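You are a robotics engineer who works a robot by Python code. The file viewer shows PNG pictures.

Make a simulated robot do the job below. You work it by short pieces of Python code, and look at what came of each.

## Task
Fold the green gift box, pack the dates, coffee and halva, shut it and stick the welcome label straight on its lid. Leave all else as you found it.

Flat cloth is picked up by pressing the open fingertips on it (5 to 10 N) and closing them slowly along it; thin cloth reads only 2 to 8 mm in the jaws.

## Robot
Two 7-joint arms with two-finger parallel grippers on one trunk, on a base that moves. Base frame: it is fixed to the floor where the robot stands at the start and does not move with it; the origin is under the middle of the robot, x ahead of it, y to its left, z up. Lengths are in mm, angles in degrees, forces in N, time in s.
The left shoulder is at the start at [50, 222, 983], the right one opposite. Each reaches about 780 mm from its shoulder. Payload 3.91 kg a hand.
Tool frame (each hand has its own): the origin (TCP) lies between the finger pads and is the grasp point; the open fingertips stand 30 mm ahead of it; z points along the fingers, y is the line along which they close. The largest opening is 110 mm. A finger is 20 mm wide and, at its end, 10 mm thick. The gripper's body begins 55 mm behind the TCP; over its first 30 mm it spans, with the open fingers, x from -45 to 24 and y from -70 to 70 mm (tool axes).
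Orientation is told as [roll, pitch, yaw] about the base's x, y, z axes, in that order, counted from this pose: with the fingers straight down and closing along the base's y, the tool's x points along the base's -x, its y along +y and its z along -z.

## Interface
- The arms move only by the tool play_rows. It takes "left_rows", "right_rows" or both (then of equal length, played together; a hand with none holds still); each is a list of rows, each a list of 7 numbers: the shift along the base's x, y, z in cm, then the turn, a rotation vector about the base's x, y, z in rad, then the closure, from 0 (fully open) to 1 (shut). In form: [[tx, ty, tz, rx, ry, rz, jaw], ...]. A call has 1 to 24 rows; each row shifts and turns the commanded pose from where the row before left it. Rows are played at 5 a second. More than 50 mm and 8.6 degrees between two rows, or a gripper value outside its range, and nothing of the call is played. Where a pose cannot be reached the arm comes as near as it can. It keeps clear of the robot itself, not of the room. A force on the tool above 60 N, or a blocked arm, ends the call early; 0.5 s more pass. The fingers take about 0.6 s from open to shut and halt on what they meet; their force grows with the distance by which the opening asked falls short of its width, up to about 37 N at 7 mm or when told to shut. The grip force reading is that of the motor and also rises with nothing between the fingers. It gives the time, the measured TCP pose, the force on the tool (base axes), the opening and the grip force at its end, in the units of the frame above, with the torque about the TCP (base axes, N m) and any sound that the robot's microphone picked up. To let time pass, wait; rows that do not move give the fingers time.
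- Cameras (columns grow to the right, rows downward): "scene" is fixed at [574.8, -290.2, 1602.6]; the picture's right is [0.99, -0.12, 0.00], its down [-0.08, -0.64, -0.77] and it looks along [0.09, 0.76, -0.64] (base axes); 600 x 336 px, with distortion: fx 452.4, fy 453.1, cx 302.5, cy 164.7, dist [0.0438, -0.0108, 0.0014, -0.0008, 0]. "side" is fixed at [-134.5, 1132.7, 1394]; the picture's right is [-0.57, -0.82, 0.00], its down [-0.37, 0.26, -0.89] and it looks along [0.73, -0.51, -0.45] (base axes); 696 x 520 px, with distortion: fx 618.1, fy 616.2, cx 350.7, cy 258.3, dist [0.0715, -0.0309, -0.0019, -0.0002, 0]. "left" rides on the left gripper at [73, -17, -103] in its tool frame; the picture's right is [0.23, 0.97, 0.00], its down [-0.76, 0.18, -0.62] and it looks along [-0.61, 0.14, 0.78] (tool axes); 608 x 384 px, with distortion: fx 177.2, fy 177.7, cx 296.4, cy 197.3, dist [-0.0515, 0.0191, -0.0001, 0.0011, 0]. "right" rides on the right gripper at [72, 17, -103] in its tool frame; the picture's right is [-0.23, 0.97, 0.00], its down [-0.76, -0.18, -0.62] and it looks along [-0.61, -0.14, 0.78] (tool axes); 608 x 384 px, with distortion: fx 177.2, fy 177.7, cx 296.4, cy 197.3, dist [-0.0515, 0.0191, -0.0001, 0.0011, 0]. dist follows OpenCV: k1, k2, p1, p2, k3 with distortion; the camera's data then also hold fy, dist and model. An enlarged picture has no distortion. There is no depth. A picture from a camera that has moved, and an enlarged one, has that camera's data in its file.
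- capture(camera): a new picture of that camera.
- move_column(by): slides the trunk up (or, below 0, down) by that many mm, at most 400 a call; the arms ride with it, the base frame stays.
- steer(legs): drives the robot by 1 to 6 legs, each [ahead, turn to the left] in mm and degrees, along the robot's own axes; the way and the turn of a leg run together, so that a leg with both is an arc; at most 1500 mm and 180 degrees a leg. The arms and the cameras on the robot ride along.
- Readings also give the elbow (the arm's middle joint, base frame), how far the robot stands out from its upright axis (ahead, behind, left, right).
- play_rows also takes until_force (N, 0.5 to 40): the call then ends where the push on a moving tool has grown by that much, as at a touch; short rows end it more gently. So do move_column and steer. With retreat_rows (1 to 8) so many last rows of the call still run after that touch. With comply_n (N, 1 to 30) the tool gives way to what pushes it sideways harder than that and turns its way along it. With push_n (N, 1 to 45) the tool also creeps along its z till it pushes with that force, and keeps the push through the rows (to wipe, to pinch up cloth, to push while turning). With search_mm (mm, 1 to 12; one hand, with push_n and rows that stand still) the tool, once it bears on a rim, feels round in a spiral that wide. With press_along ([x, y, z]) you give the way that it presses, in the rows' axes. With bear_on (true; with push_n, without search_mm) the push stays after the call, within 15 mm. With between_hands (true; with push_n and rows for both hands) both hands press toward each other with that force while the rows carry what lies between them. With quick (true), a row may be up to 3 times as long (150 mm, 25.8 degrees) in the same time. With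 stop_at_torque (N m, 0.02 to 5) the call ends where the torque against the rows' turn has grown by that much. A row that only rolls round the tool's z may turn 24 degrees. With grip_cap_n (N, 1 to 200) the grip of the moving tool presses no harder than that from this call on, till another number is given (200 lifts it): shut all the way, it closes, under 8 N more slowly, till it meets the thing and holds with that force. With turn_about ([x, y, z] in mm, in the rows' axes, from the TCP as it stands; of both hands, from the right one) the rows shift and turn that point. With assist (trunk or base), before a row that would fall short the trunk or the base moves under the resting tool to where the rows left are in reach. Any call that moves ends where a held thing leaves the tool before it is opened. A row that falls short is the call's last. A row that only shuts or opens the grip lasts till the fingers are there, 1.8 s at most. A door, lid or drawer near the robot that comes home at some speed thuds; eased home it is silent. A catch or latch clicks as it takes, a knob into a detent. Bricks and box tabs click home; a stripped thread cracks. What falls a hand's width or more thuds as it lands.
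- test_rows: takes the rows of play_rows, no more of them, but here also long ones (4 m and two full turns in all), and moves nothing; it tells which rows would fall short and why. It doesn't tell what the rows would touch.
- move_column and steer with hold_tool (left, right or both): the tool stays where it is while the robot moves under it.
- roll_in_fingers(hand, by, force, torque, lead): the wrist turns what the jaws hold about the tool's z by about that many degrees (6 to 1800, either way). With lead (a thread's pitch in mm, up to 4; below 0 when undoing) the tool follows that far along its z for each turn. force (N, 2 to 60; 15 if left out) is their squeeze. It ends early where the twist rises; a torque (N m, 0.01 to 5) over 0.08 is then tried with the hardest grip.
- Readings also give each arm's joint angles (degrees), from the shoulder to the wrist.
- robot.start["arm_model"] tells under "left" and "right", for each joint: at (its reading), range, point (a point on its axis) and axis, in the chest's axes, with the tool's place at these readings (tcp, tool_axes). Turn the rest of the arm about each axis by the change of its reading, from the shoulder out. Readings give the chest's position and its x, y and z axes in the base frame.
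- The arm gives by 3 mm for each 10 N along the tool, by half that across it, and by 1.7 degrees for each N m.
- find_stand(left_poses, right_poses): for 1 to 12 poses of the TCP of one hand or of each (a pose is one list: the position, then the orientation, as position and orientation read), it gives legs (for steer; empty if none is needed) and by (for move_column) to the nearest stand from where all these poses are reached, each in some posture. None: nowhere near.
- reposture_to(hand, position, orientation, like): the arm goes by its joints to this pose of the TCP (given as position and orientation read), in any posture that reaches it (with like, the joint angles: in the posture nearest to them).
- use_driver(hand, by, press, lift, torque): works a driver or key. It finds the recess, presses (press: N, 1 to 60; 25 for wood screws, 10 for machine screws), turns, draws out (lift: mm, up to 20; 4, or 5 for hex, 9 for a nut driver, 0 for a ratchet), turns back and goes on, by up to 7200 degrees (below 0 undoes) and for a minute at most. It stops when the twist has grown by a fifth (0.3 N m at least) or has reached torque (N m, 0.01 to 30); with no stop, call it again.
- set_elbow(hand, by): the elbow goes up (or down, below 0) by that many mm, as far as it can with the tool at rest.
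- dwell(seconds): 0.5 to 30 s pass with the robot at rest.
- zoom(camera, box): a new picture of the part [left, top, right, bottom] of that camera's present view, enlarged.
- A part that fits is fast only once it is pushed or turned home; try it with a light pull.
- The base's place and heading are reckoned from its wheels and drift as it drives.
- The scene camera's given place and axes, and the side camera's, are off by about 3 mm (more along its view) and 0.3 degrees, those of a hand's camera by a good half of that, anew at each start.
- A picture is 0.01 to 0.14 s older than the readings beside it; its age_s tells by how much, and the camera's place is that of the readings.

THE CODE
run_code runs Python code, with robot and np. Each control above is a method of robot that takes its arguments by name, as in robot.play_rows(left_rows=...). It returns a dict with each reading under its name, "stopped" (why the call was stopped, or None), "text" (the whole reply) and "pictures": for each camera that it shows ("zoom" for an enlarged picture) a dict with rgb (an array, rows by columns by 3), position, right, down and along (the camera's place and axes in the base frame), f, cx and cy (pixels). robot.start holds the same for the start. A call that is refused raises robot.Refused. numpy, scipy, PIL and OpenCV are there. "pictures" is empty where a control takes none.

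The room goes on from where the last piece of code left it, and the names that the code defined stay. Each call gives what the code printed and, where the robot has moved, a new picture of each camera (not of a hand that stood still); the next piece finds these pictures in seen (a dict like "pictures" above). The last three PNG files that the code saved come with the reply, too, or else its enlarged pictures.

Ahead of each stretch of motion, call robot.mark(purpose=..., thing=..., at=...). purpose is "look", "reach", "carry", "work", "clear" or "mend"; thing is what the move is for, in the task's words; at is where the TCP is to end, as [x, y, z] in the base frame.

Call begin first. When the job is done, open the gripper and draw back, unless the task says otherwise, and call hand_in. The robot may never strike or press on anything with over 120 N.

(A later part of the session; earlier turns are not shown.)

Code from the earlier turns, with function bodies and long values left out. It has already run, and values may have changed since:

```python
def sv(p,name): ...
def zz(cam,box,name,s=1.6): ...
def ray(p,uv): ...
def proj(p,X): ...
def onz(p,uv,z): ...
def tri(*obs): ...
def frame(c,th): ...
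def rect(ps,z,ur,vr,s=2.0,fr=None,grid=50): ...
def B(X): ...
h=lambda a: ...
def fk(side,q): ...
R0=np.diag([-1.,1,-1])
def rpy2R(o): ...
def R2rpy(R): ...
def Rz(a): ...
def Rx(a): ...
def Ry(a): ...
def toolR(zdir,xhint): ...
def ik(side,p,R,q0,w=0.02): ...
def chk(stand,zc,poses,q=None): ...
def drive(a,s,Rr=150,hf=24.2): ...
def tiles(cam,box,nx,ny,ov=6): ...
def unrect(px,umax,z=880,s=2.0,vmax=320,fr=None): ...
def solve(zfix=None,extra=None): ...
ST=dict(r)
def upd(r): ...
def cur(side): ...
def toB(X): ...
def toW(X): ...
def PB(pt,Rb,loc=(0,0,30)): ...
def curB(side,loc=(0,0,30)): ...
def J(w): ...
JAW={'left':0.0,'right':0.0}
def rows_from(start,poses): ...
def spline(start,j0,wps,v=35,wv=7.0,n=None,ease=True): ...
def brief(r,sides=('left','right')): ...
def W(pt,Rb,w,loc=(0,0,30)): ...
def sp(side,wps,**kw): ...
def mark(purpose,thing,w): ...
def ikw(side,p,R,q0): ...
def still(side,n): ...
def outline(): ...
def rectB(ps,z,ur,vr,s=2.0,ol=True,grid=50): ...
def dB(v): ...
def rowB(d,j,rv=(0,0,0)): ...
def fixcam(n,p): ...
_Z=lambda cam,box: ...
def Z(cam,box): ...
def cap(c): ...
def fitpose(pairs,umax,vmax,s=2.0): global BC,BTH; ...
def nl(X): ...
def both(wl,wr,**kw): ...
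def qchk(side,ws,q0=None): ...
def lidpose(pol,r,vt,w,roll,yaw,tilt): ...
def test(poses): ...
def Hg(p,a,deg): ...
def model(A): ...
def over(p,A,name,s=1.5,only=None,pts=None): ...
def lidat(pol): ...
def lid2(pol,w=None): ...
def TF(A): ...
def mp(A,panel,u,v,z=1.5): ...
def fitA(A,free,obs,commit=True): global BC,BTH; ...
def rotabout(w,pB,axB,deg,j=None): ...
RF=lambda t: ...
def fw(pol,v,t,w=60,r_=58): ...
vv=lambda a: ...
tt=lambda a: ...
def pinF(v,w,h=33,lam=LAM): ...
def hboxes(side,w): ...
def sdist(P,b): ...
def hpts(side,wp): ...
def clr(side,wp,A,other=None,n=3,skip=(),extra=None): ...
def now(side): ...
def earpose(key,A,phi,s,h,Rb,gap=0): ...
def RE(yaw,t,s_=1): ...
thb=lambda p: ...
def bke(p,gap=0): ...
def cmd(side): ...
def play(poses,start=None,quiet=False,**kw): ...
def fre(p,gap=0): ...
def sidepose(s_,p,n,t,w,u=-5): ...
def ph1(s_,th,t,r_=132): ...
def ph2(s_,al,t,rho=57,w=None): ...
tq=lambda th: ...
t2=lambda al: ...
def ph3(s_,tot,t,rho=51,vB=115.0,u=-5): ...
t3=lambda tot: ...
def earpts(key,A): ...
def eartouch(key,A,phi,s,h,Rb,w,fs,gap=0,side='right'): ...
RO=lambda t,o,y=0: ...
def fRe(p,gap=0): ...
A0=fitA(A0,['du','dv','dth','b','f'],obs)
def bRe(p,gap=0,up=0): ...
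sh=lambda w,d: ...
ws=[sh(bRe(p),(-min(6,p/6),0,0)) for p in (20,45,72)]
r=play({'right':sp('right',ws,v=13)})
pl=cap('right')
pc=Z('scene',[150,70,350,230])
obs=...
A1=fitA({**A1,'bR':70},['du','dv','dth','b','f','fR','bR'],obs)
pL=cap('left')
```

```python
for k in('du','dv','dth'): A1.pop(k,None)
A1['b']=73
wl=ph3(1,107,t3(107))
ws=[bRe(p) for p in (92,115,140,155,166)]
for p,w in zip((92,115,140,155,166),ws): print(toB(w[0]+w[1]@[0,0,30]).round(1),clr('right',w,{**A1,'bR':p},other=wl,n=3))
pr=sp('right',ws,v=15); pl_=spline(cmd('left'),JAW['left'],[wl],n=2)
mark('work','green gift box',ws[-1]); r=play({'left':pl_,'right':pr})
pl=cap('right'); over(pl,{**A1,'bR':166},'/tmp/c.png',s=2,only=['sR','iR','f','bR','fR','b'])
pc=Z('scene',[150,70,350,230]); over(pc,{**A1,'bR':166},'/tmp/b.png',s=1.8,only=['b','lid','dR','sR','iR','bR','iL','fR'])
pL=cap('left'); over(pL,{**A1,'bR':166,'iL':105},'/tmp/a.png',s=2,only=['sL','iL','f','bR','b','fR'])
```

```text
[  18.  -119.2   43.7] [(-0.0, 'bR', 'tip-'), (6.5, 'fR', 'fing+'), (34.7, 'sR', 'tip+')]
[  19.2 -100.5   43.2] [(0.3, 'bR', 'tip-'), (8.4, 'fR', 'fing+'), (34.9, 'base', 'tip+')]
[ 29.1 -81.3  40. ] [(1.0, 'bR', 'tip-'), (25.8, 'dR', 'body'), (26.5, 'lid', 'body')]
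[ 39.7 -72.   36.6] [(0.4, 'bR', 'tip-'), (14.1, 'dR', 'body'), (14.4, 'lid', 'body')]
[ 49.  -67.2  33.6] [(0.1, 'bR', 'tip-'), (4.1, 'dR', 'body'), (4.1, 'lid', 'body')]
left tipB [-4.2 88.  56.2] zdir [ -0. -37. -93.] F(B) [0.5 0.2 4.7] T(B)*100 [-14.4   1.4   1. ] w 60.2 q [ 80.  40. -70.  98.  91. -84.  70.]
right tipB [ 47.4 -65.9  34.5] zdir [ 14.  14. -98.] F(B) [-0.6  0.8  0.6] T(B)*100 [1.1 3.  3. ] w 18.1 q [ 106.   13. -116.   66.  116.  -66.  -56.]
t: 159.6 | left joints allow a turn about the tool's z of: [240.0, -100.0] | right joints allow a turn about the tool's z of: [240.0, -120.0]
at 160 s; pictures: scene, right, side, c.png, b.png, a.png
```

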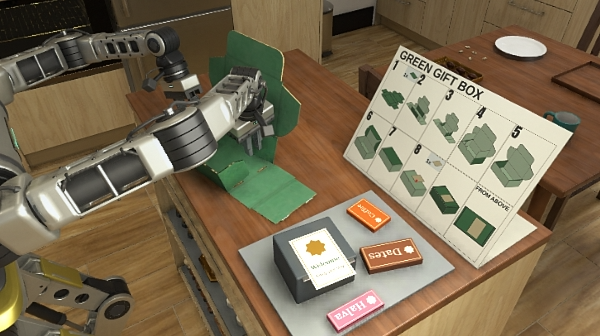

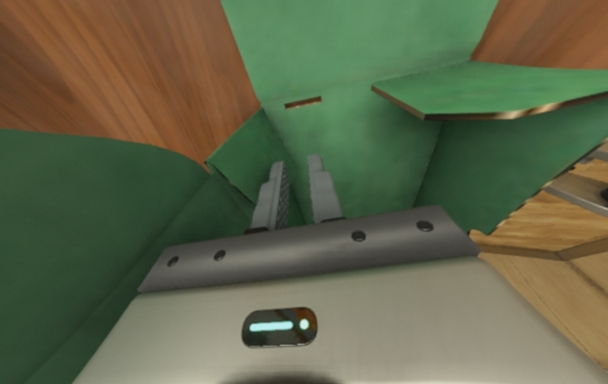

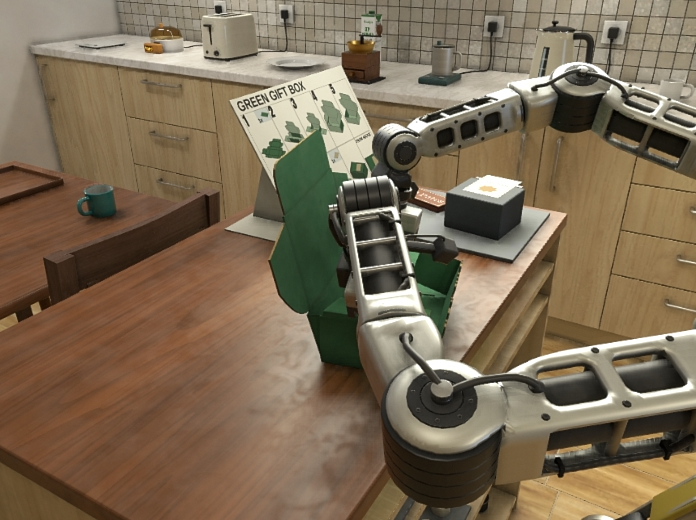

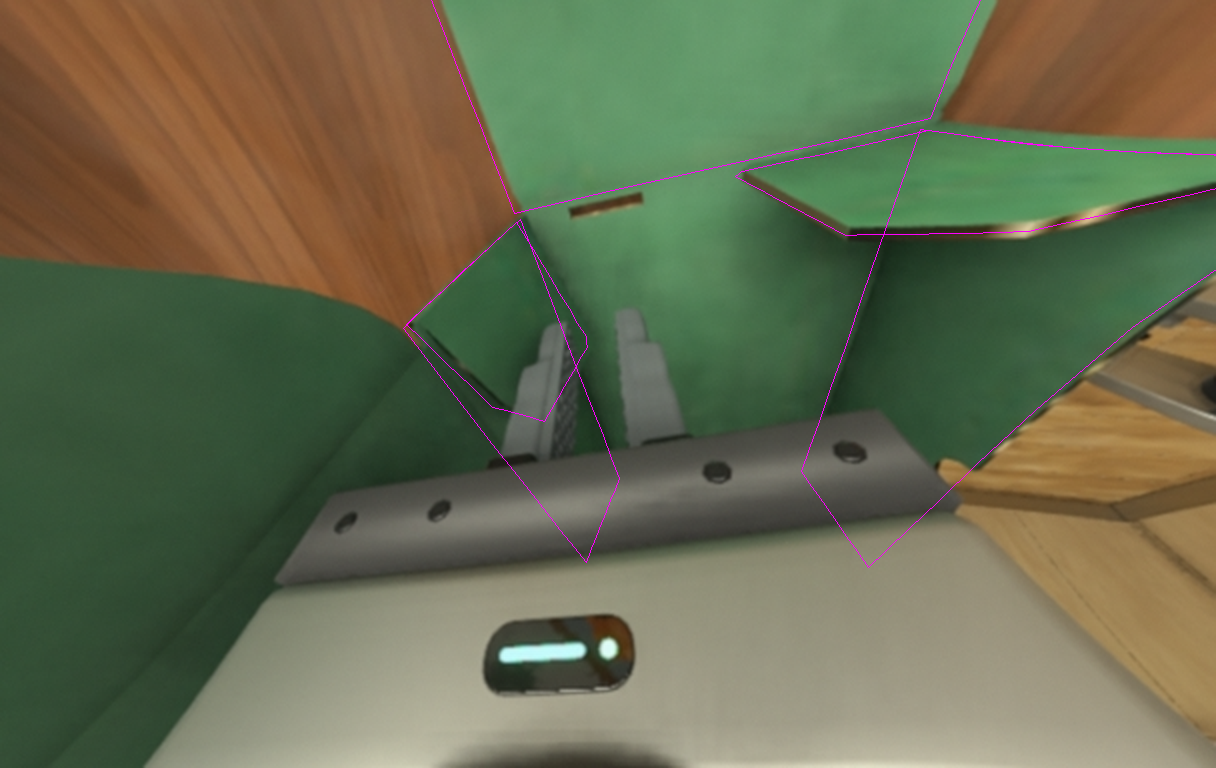

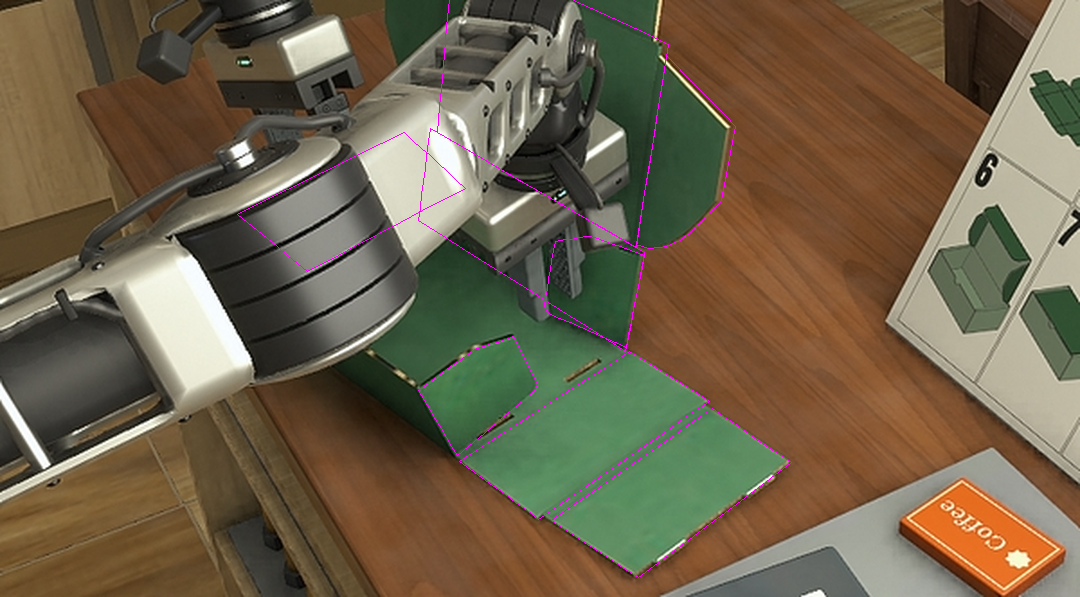

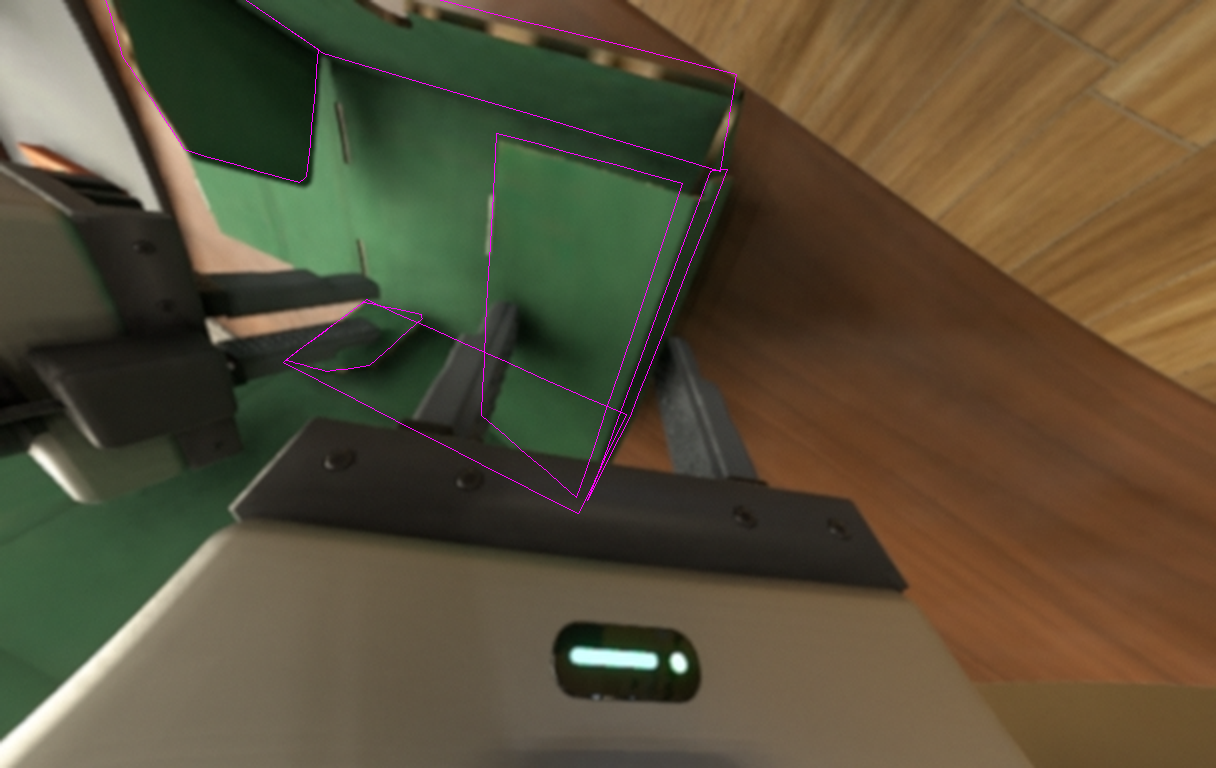

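```python
wa=bRe(135,up=22); wb=W((14,-104,88),RO(4,3),30); wc=W((0,-116,84),RF(0),64)
pp=sp('right',[wa,wb,wc],v=28)
A2={**A1,'b':74,'bR':84,'iL':105}
for w in pp: print(toB(w[0]+w[1]@[0,0,30]).round(0),round(110*(1-w[2])),clr('right',w,A2,other=now('left'),n=3,skip=('bR',)))
mark('reach','green gift box',wc); r=play({'right':pp})
pl=cap('right'); over(pl,A2,'/tmp/c.png',s=2,only=['sR','iR','f','bR','fR','b'])
pc=Z('scene',[170,120,290,210]); over(pc,A2,'/tmp/b.png',s=1.8,only=['b','sR','bR','fR'])
pL=cap('left'); over(pL,A2,'/tmp/a.png',s=2,only=['sL','iL','f','bR','b','fR'])
```

```text
[ 33. -78.  47.] 20 [(20.6, 'dR', 'body'), (21.0, 'lid', 'body'), (29.5, 'b', 'tip-')]
[ 22. -91.  66.] 23 [(23.4, 'fR', 'fing+'), (36.2, 'dR', 'body'), (37.0, 'lid', 'body')]
[  14. -103.   88.] 30 [(16.9, 'fR', 'tip+'), (41.8, 'dR', 'body'), (42.2, 'lid', 'body')]
[  -0. -116.   84.] 64 [(5.0, 'fR', 'tip+'), (48.1, 'dR', 'body'), (48.1, 'lid', 'body')]
right tipB [   1.3 -115.8   83.6] zdir [   1.   -0. -100.] F(B) [0.4 0.5 0.3] T(B)*100 [-0.8  0.6 -4. ] w 64.3 q [ 114.   17. -117.   71.  118.  -80.  -57.]
t: 161.6 | right joints allow a turn about the tool's z of: [240.0, -120.0]
at 162 s; pictures: scene, right, side, c.png, b.png, a.png
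```

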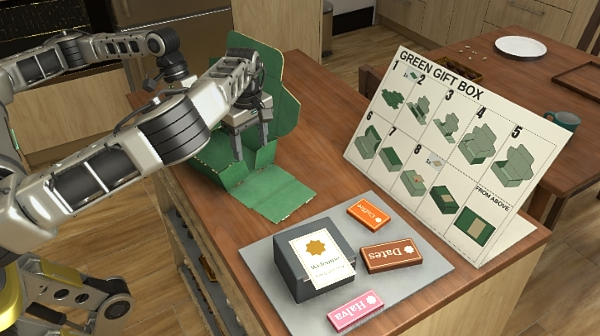

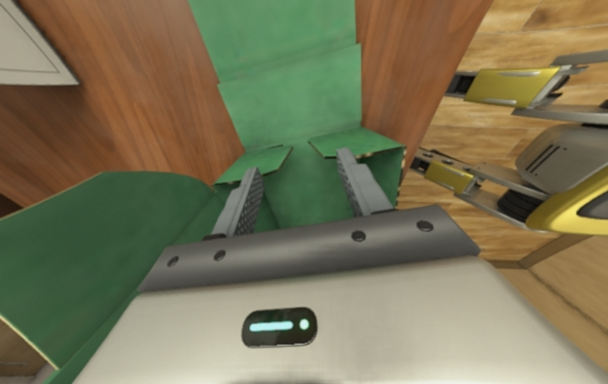

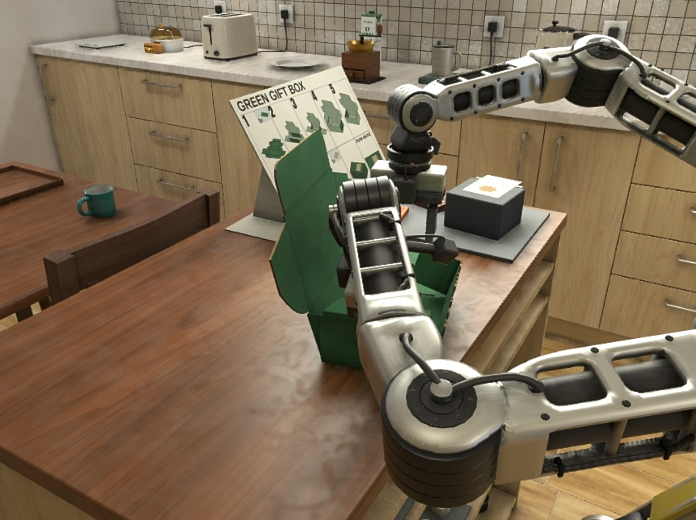

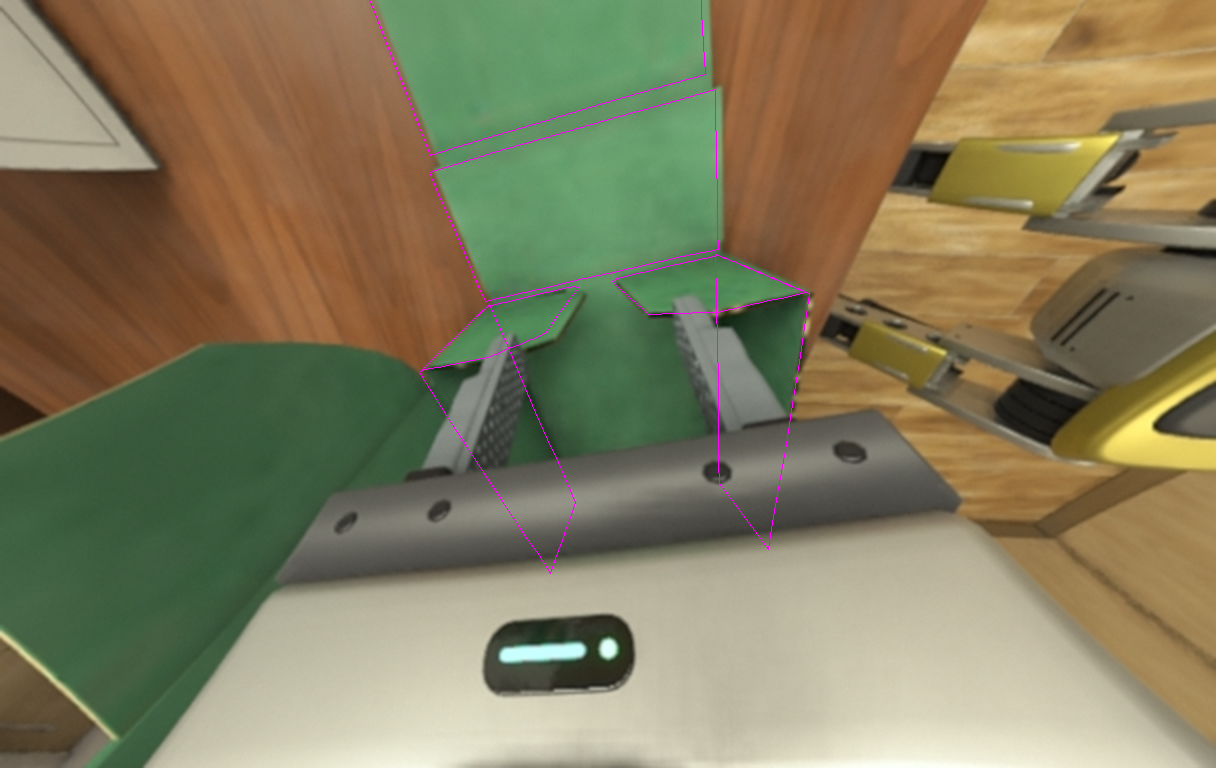

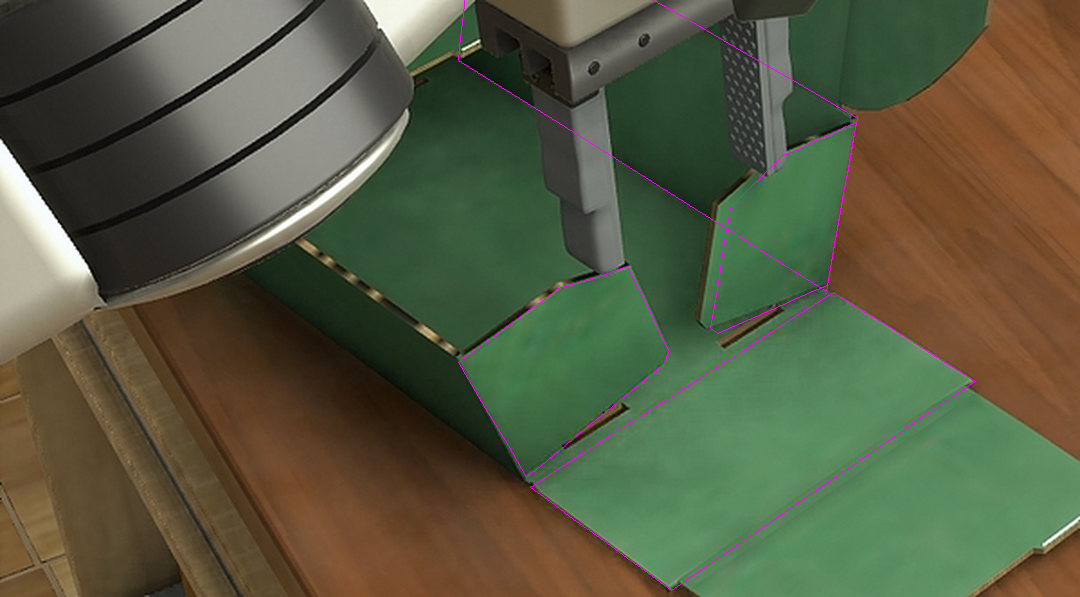

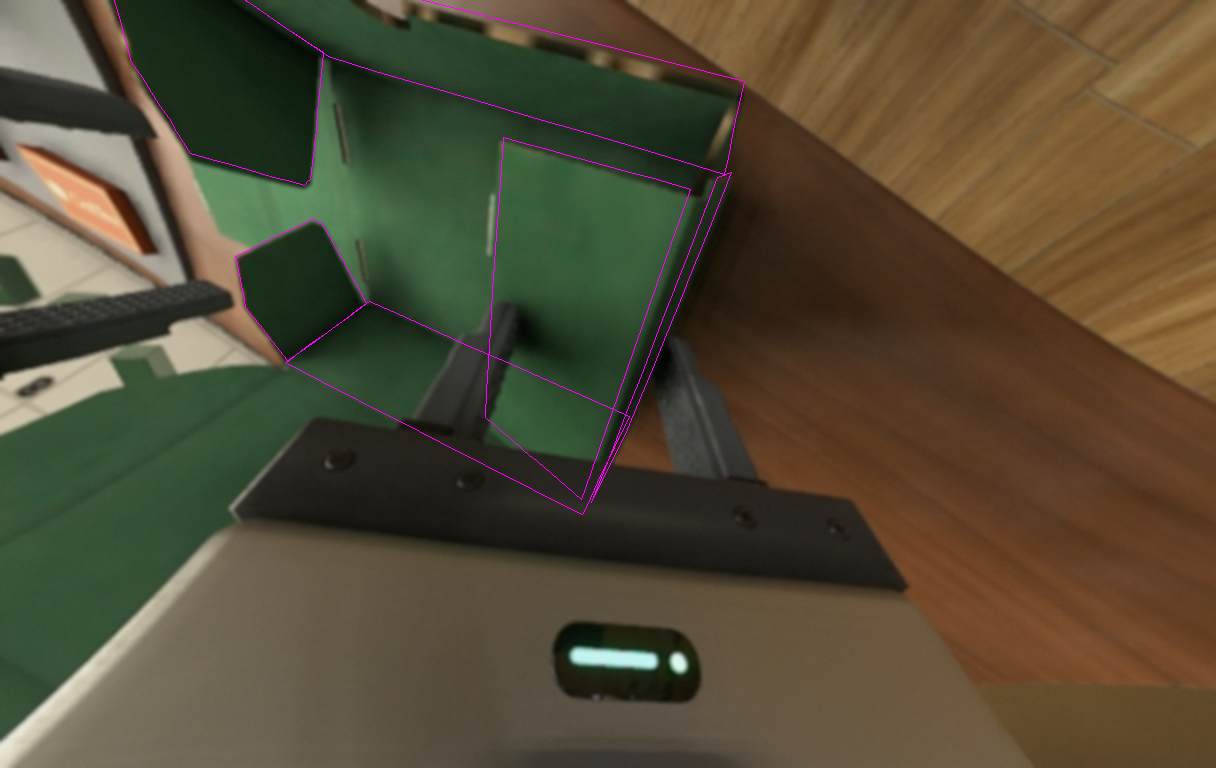

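```python
ws=[W((0,-113.5,z),RF(0),64) for z in (80,77.5,75.5,74)]
mark('work','green gift box',W((0,-113.5,65),RF(0),22)); r=play({'right':ws},until_force=2.5)
print(toB(cmd('right')[0]))
```

```text
right tipB [  -1.  -112.7   76.8] zdir [   0.   -1. -100.] F(B) [ 0.6 -0.2 -0.1] T(B)*100 [ 1.9  2.3 -4. ] w 64.3 q [ 114.   17. -117.   72.  118.  -80.  -56.]
t: 163.0 | right joints allow a turn about the tool's z of: [240.0, -120.0] | stopped in row 4 (right hand): the force on the tool changed by as much as was asked; the commanded pose now lies on the row's line, as far along as the tool got
[  -1.  -112.5  106.8]
at 163 s; pictures: scene, right, side
```

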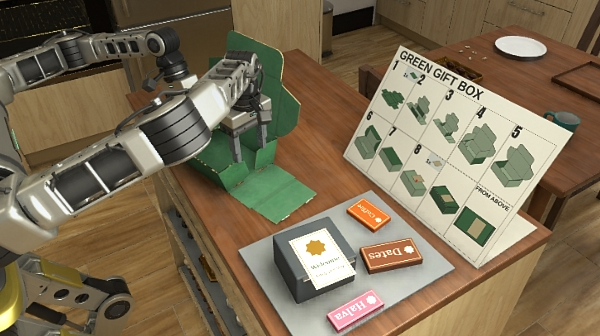

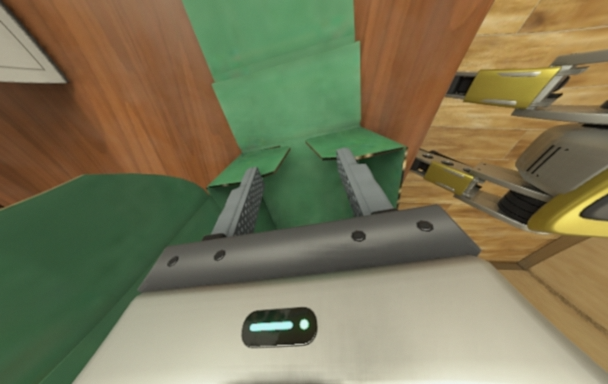

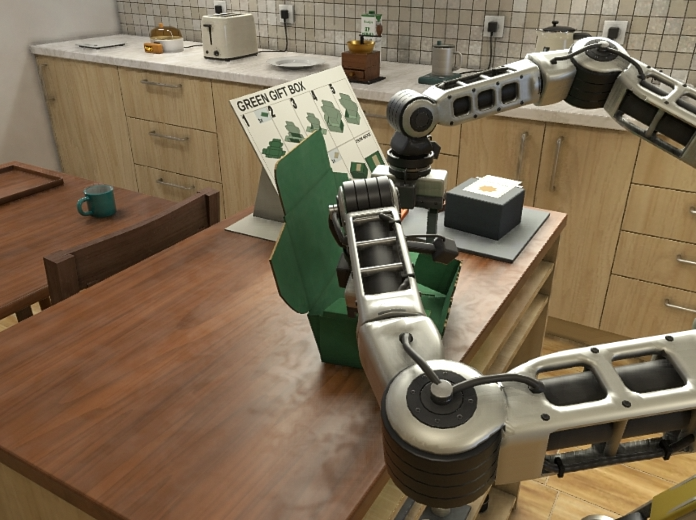

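```python
seq_=[(74.4,64),(73.0,64),(71.6,58),(70.1,52),(68.6,46),(67.0,40),(65.3,34),(63.9,28),(63.2,23)]
pr=[W((0,-113.2,z),RF(0),w) for z,w in seq_]
pl_=spline(cmd('left'),JAW['left'],[ph3(1,103,t3(103))],n=2)
r=play({'left':pl_,'right':pr})
A2={**A1,'b':88,'f':88,'bR':88,'iL':102}
pl=cap('right'); over(pl,A2,'/tmp/c.png',s=2,only=['sR','iR','f','bR','fR','b'])
pc=Z('scene',[170,120,290,210]); over(pc,A2,'/tmp/b.png',s=1.8,only=['b','sR','bR','fR'])
pL=cap('left'); over(pL,A2,'/tmp/a.png',s=2,only=['sL','iL','f','bR','b','fR'])
```

```text
left tipB [-6.4 88.5 59.5] zdir [ -0. -37. -93.] F(B) [ 1.6  0.4 -0.4] T(B)*100 [-4.9 -1.2  0. ] w 60.1 q [ 80.  40. -70.  98.  92. -84.  70.]
right tipB [   0.4 -112.1   65.7] zdir [   0.    0. -100.] F(B) [-0.6 -0.6  9.1] T(B)*100 [-3.1  2.5 -1. ] w 22.9 q [ 112.   17. -117.   72.  117.  -79.  -56.]
t: 164.9 | left joints allow a turn about the tool's z of: [240.0, -100.0] | right joints allow a turn about the tool's z of: [240.0, -120.0]
at 165 s; pictures: scene, right, side, c.png, b.png, a.png
```

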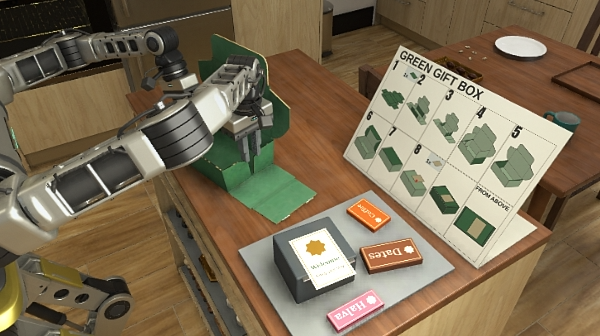

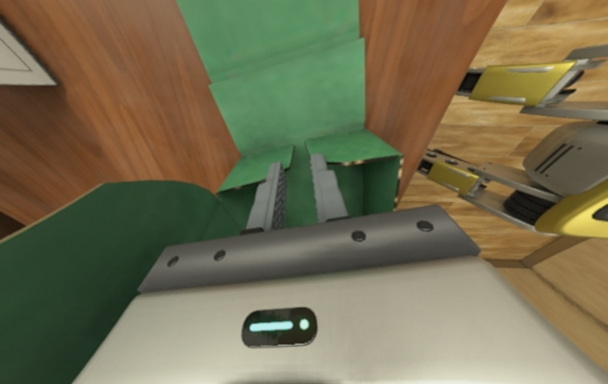

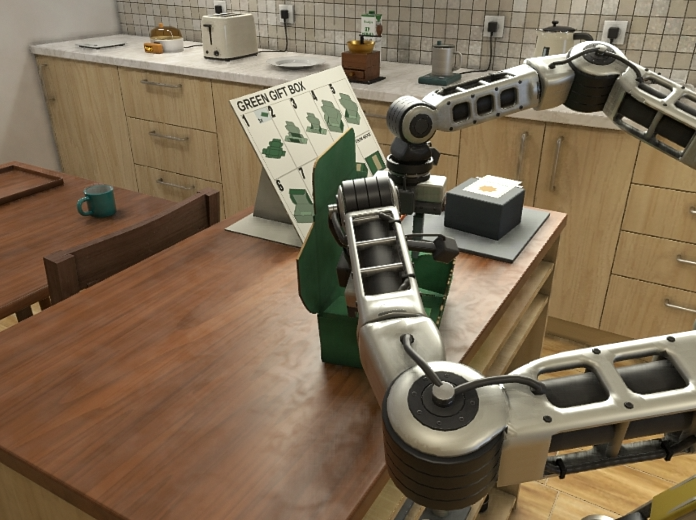

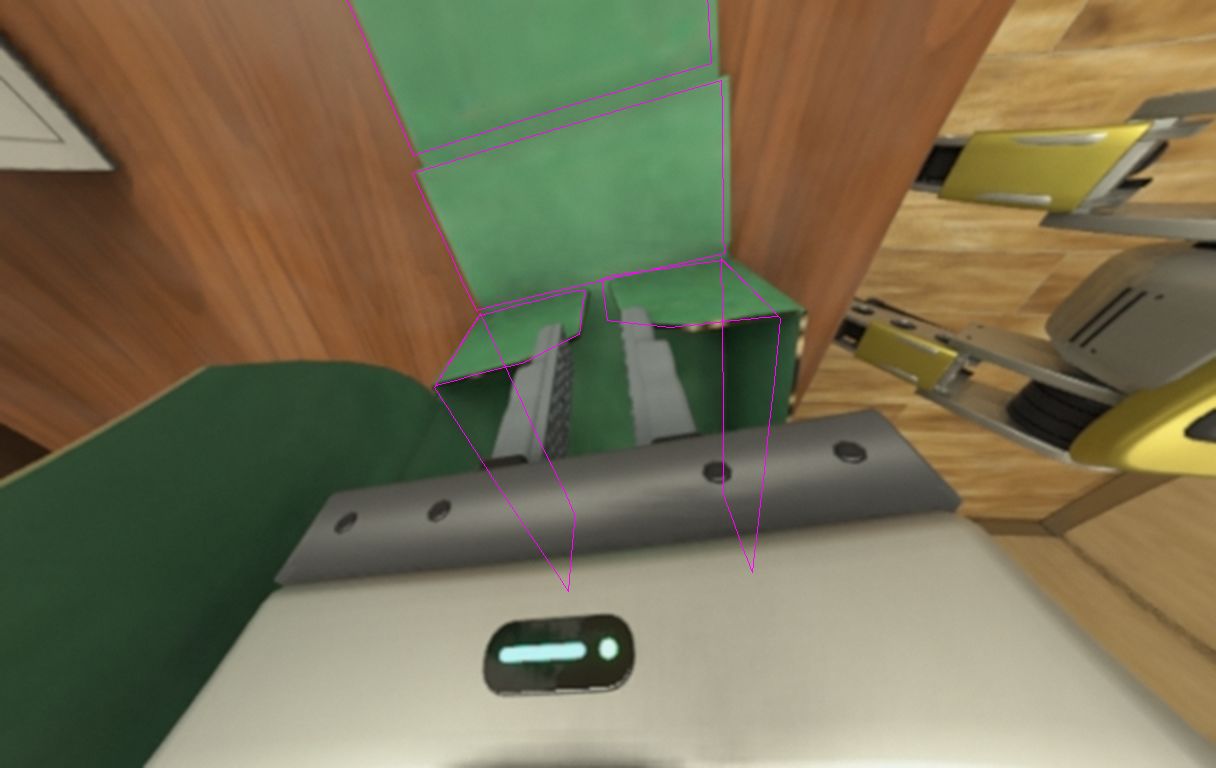

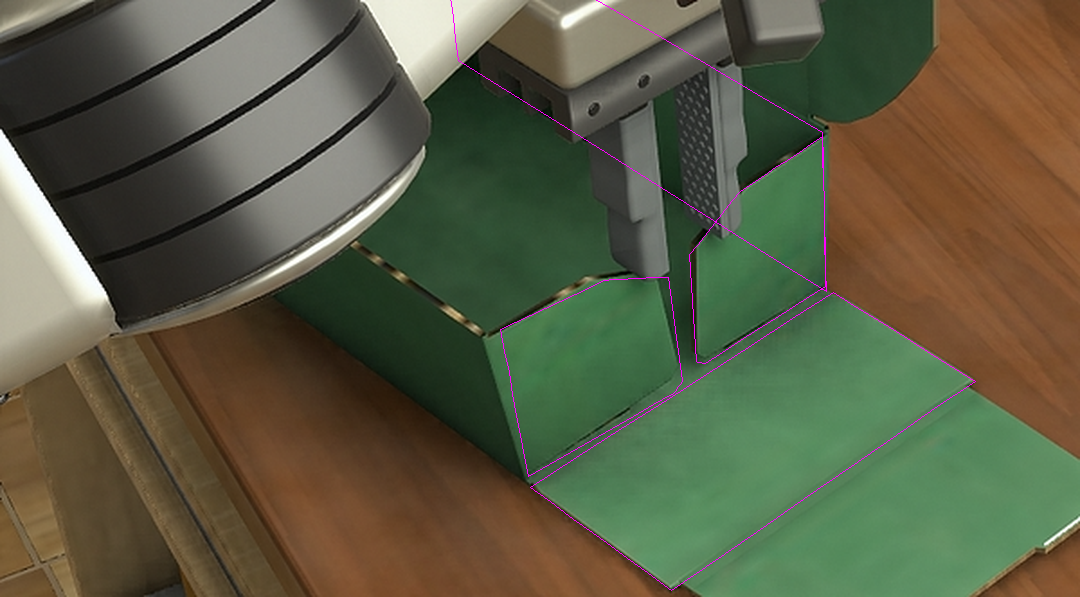

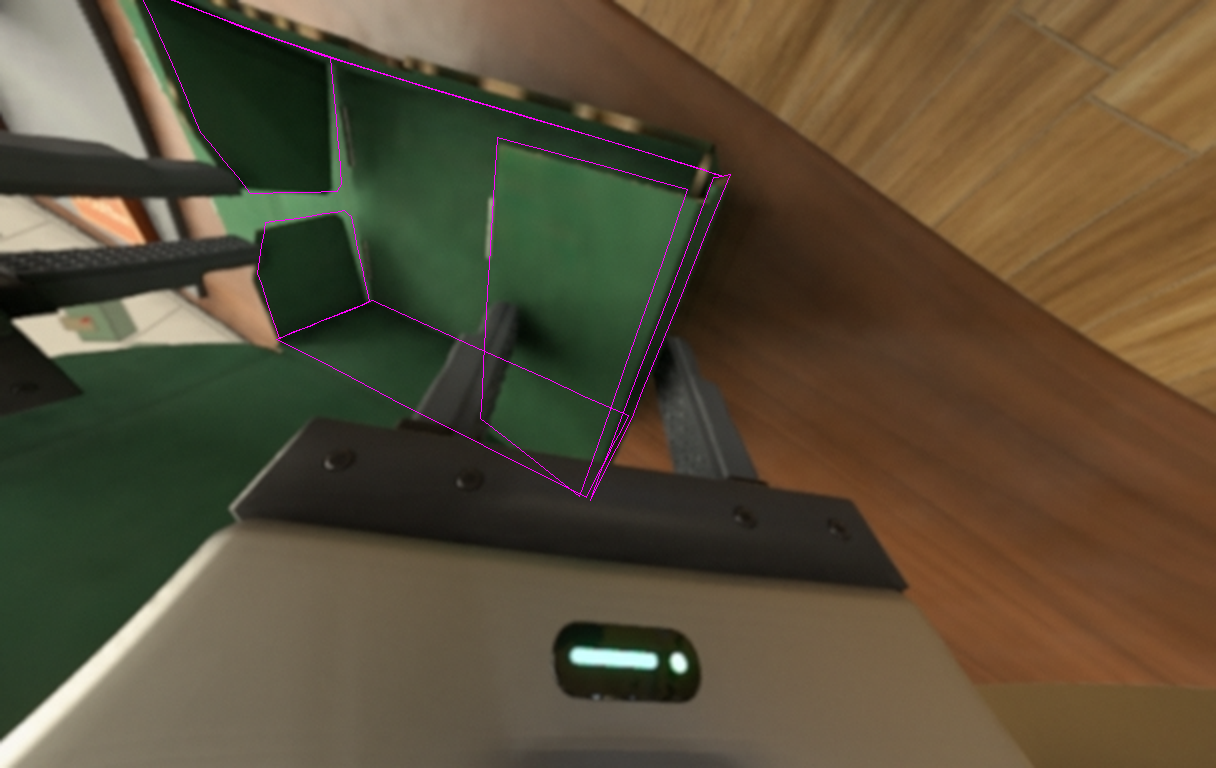

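```python
pr=[W((0.3,-113.2,62.0),RF(0),23),W((0.3,-113.2,61.6),RF(0),19.5)]
r=play({'right':pr})
ws=[ph3(1,t,t3(t)) for t in (108,114,121,128,135,142,149,156,162)]
for w in ws[::2]: print(toB(w[0]+w[1]@[0,0,30]).round(1),round(110*(1-w[2])),clr('left',w,{**A2,'iL':170},other=now('right'),n=3,skip=('iL','sL')))
mark('work','green gift box',ws[-1]); r=play({'left':ws},until_force=8); brief(r,('right',))
A2={**A2,'iL':162}
pc=Z('scene',[140,90,260,180]); over(pc,A2,'/tmp/b.png',s=1.8,only=['iL','sL','f'])
pL=cap('left'); over(pL,A2,'/tmp/a.png',s=2,only=['sL','iL','f','bR','b','fR'])
```

```text
right tipB [   1.3 -114.8   64.9] zdir [  -0.    1. -100.] F(B) [ 0.4 -0.   7. ] T(B)*100 [ 0.4 -4.2 -2. ] w 18.9 q [ 112.   17. -117.   72.  117.  -79.  -56.]
t: 165.6 | right joints allow a turn about the tool's z of: [240.0, -120.0]
[-5.  87.5 54.8] 59 [(3.2, 'fL', 'tip+'), (3.4, 'bL', 'tip+'), (31.4, 'dL', 'bulge')]
[-5.  89.  45.4] 55 [(3.2, 'fL', 'tip+'), (3.3, 'bL', 'tip+'), (31.5, 'dL', 'bulge')]
[-5.  92.3 37.3] 47 [(3.3, 'fL', 'tip+'), (3.4, 'bL', 'tip+'), (28.1, 'base', 'tip+')]
[-5.  97.  31.2] 37 [(3.2, 'fL', 'tip+'), (3.3, 'bL', 'tip+'), (24.9, 'base', 'tip+')]
[ -5.  102.1  27.5] 26 [(3.3, 'bL', 'tip+'), (3.3, 'fL', 'tip+'), (23.5, 'base', 'tip+')]
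left tipB [ -5.  101.6  28.9] zdir [   0.  -10. -100.] F(B) [-0.8 -2.7  1.1] T(B)*100 [-5.6 -0.6 -3. ] w 26.3 q [ 83.  33. -77.  94.  86. -94.  72.]
t: 168.0 | left joints allow a turn about the tool's z of: [240.0, -100.0]
right tipB [   1.3 -114.9   64.9] zdir [  -0.    1. -100.] F(B) [ 0.6 -0.8  6.7] T(B)*100 [-1.9 -2.3 -4. ] w 18.9 q [ 112.   17. -117.   72.  117.  -79.  -56.]
t: 168.0 | left joints allow a turn about the tool's z of: [240.0, -100.0]
at 168 s; pictures: scene, right, left, side, b.png, a.png
```

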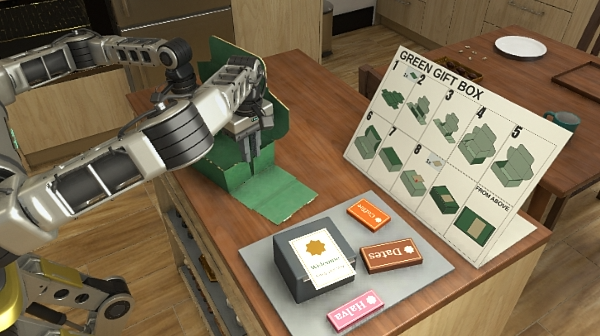

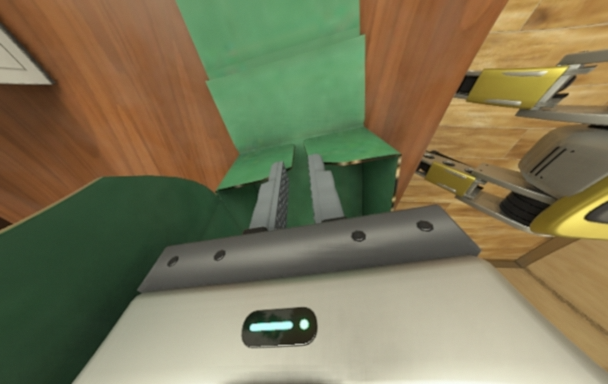

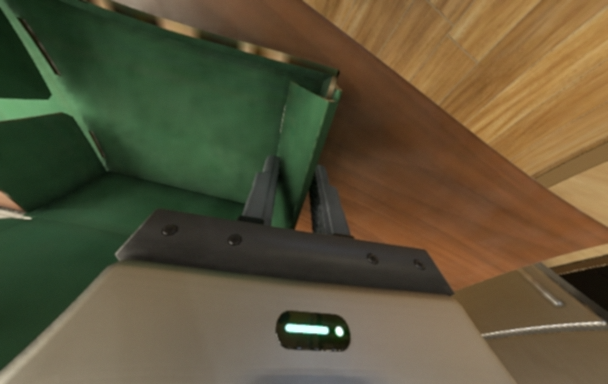

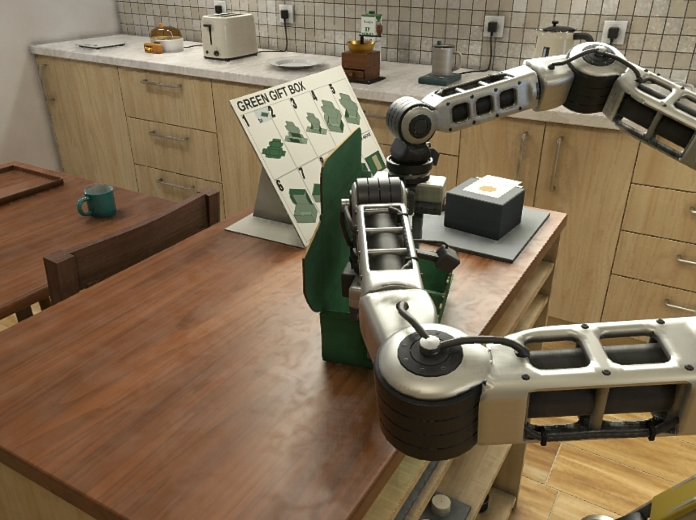

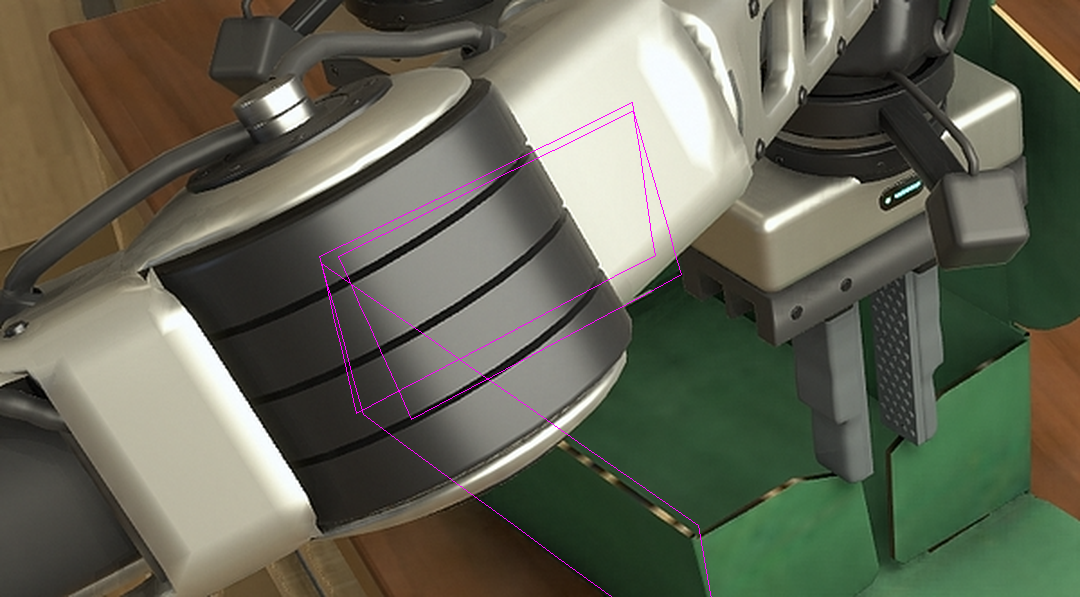

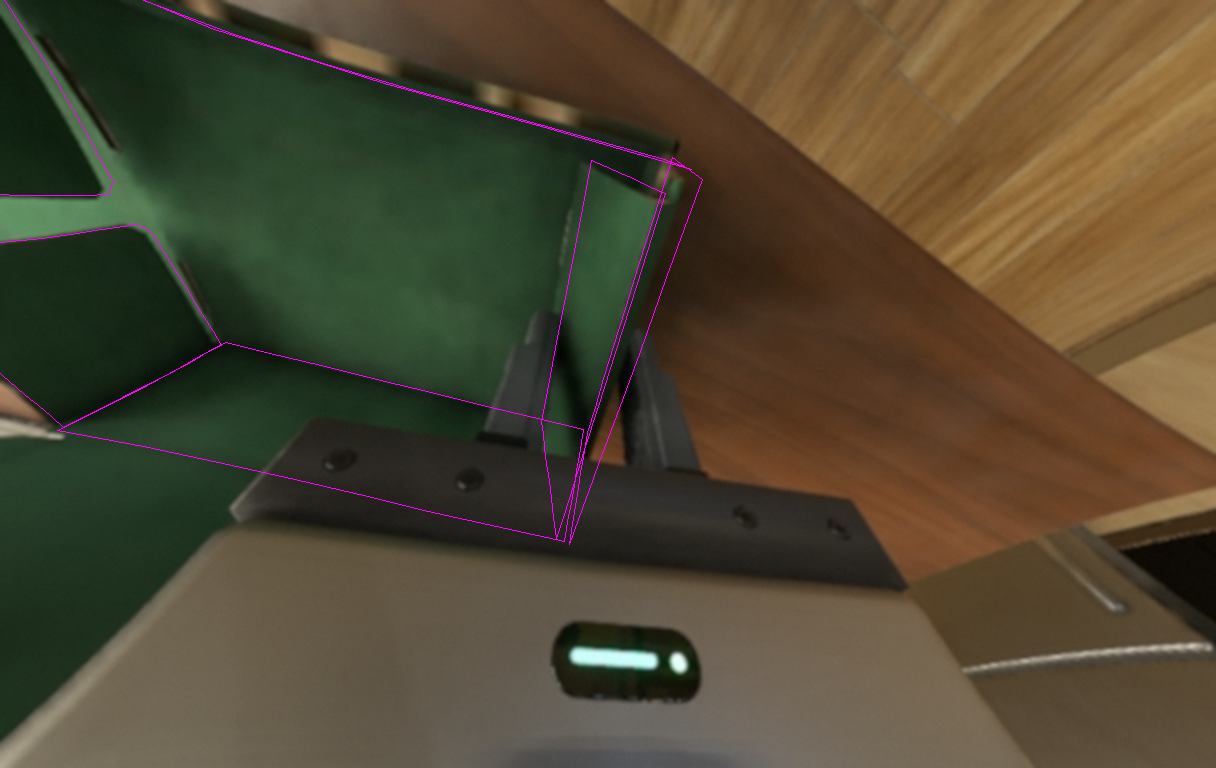

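```python
ws=[sh(ph3(1,t,t3(t)),(0,-1,0)) for t in (168,173)]+[W((-5,108.3,24),R0,12),W((-5,108.5,24),R0,8),W((-5,108.5,24),R0,4),W((-5,108.5,24),R0,4)]
for w in ws: print(toB(w[0]+w[1]@[0,0,30]).round(1),round(110*(1-w[2])))
r=play({'left':ws}); brief(r,('right',)); print(ST['left_grip_force'] if 'left_grip_force' in ST else [k for k in ST])
A2={**A2,'iL':180}
pL=cap('left'); over(pL,A2,'/tmp/a.png',s=2,only=['sL','iL','f','bR','b','fR'])
zz('left',[240,50,380,190],'/tmp/b.png')
```

```text
[ -5.  103.6  26.3] 21
[ -5.  105.8  25.5] 16
[ -5.  108.3  24. ] 12
[ -5.  108.5  24. ] 8
[ -5.  108.5  24. ] 4
[ -5.  108.5  24. ] 4
left tipB [ -4.9 108.9  24.4] zdir [  -0.    0. -100.] F(B) [-0.  -2.7  5.5] T(B)*100 [10.3  3.2  2. ] w 8.6 q [ 84.  30. -79.  92.  85. -98.  73.]
t: 169.6 | left_mean force: [-0.25, -1.35, 5.11] | right_mean force: [0.5, 0.46, 7.18] | left joints allow a turn about the tool's z of: [240.0, -100.0]
right tipB [   1.3 -115.    64.8] zdir [  -0.    1. -100.] F(B) [ 1.2 -0.2  7.1] T(B)*100 [-0.3  2.8  1. ] w 18.9 q [ 112.   17. -117.   72.  117.  -79.  -56.]
t: 169.6 | left_mean force: [-0.25, -1.35, 5.11] | right_mean force: [0.5, 0.46, 7.18] | left joints allow a turn about the tool's z of: [240.0, -100.0]
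24.3
at 170 s; pictures: scene, left, side, a.png, b.png
```

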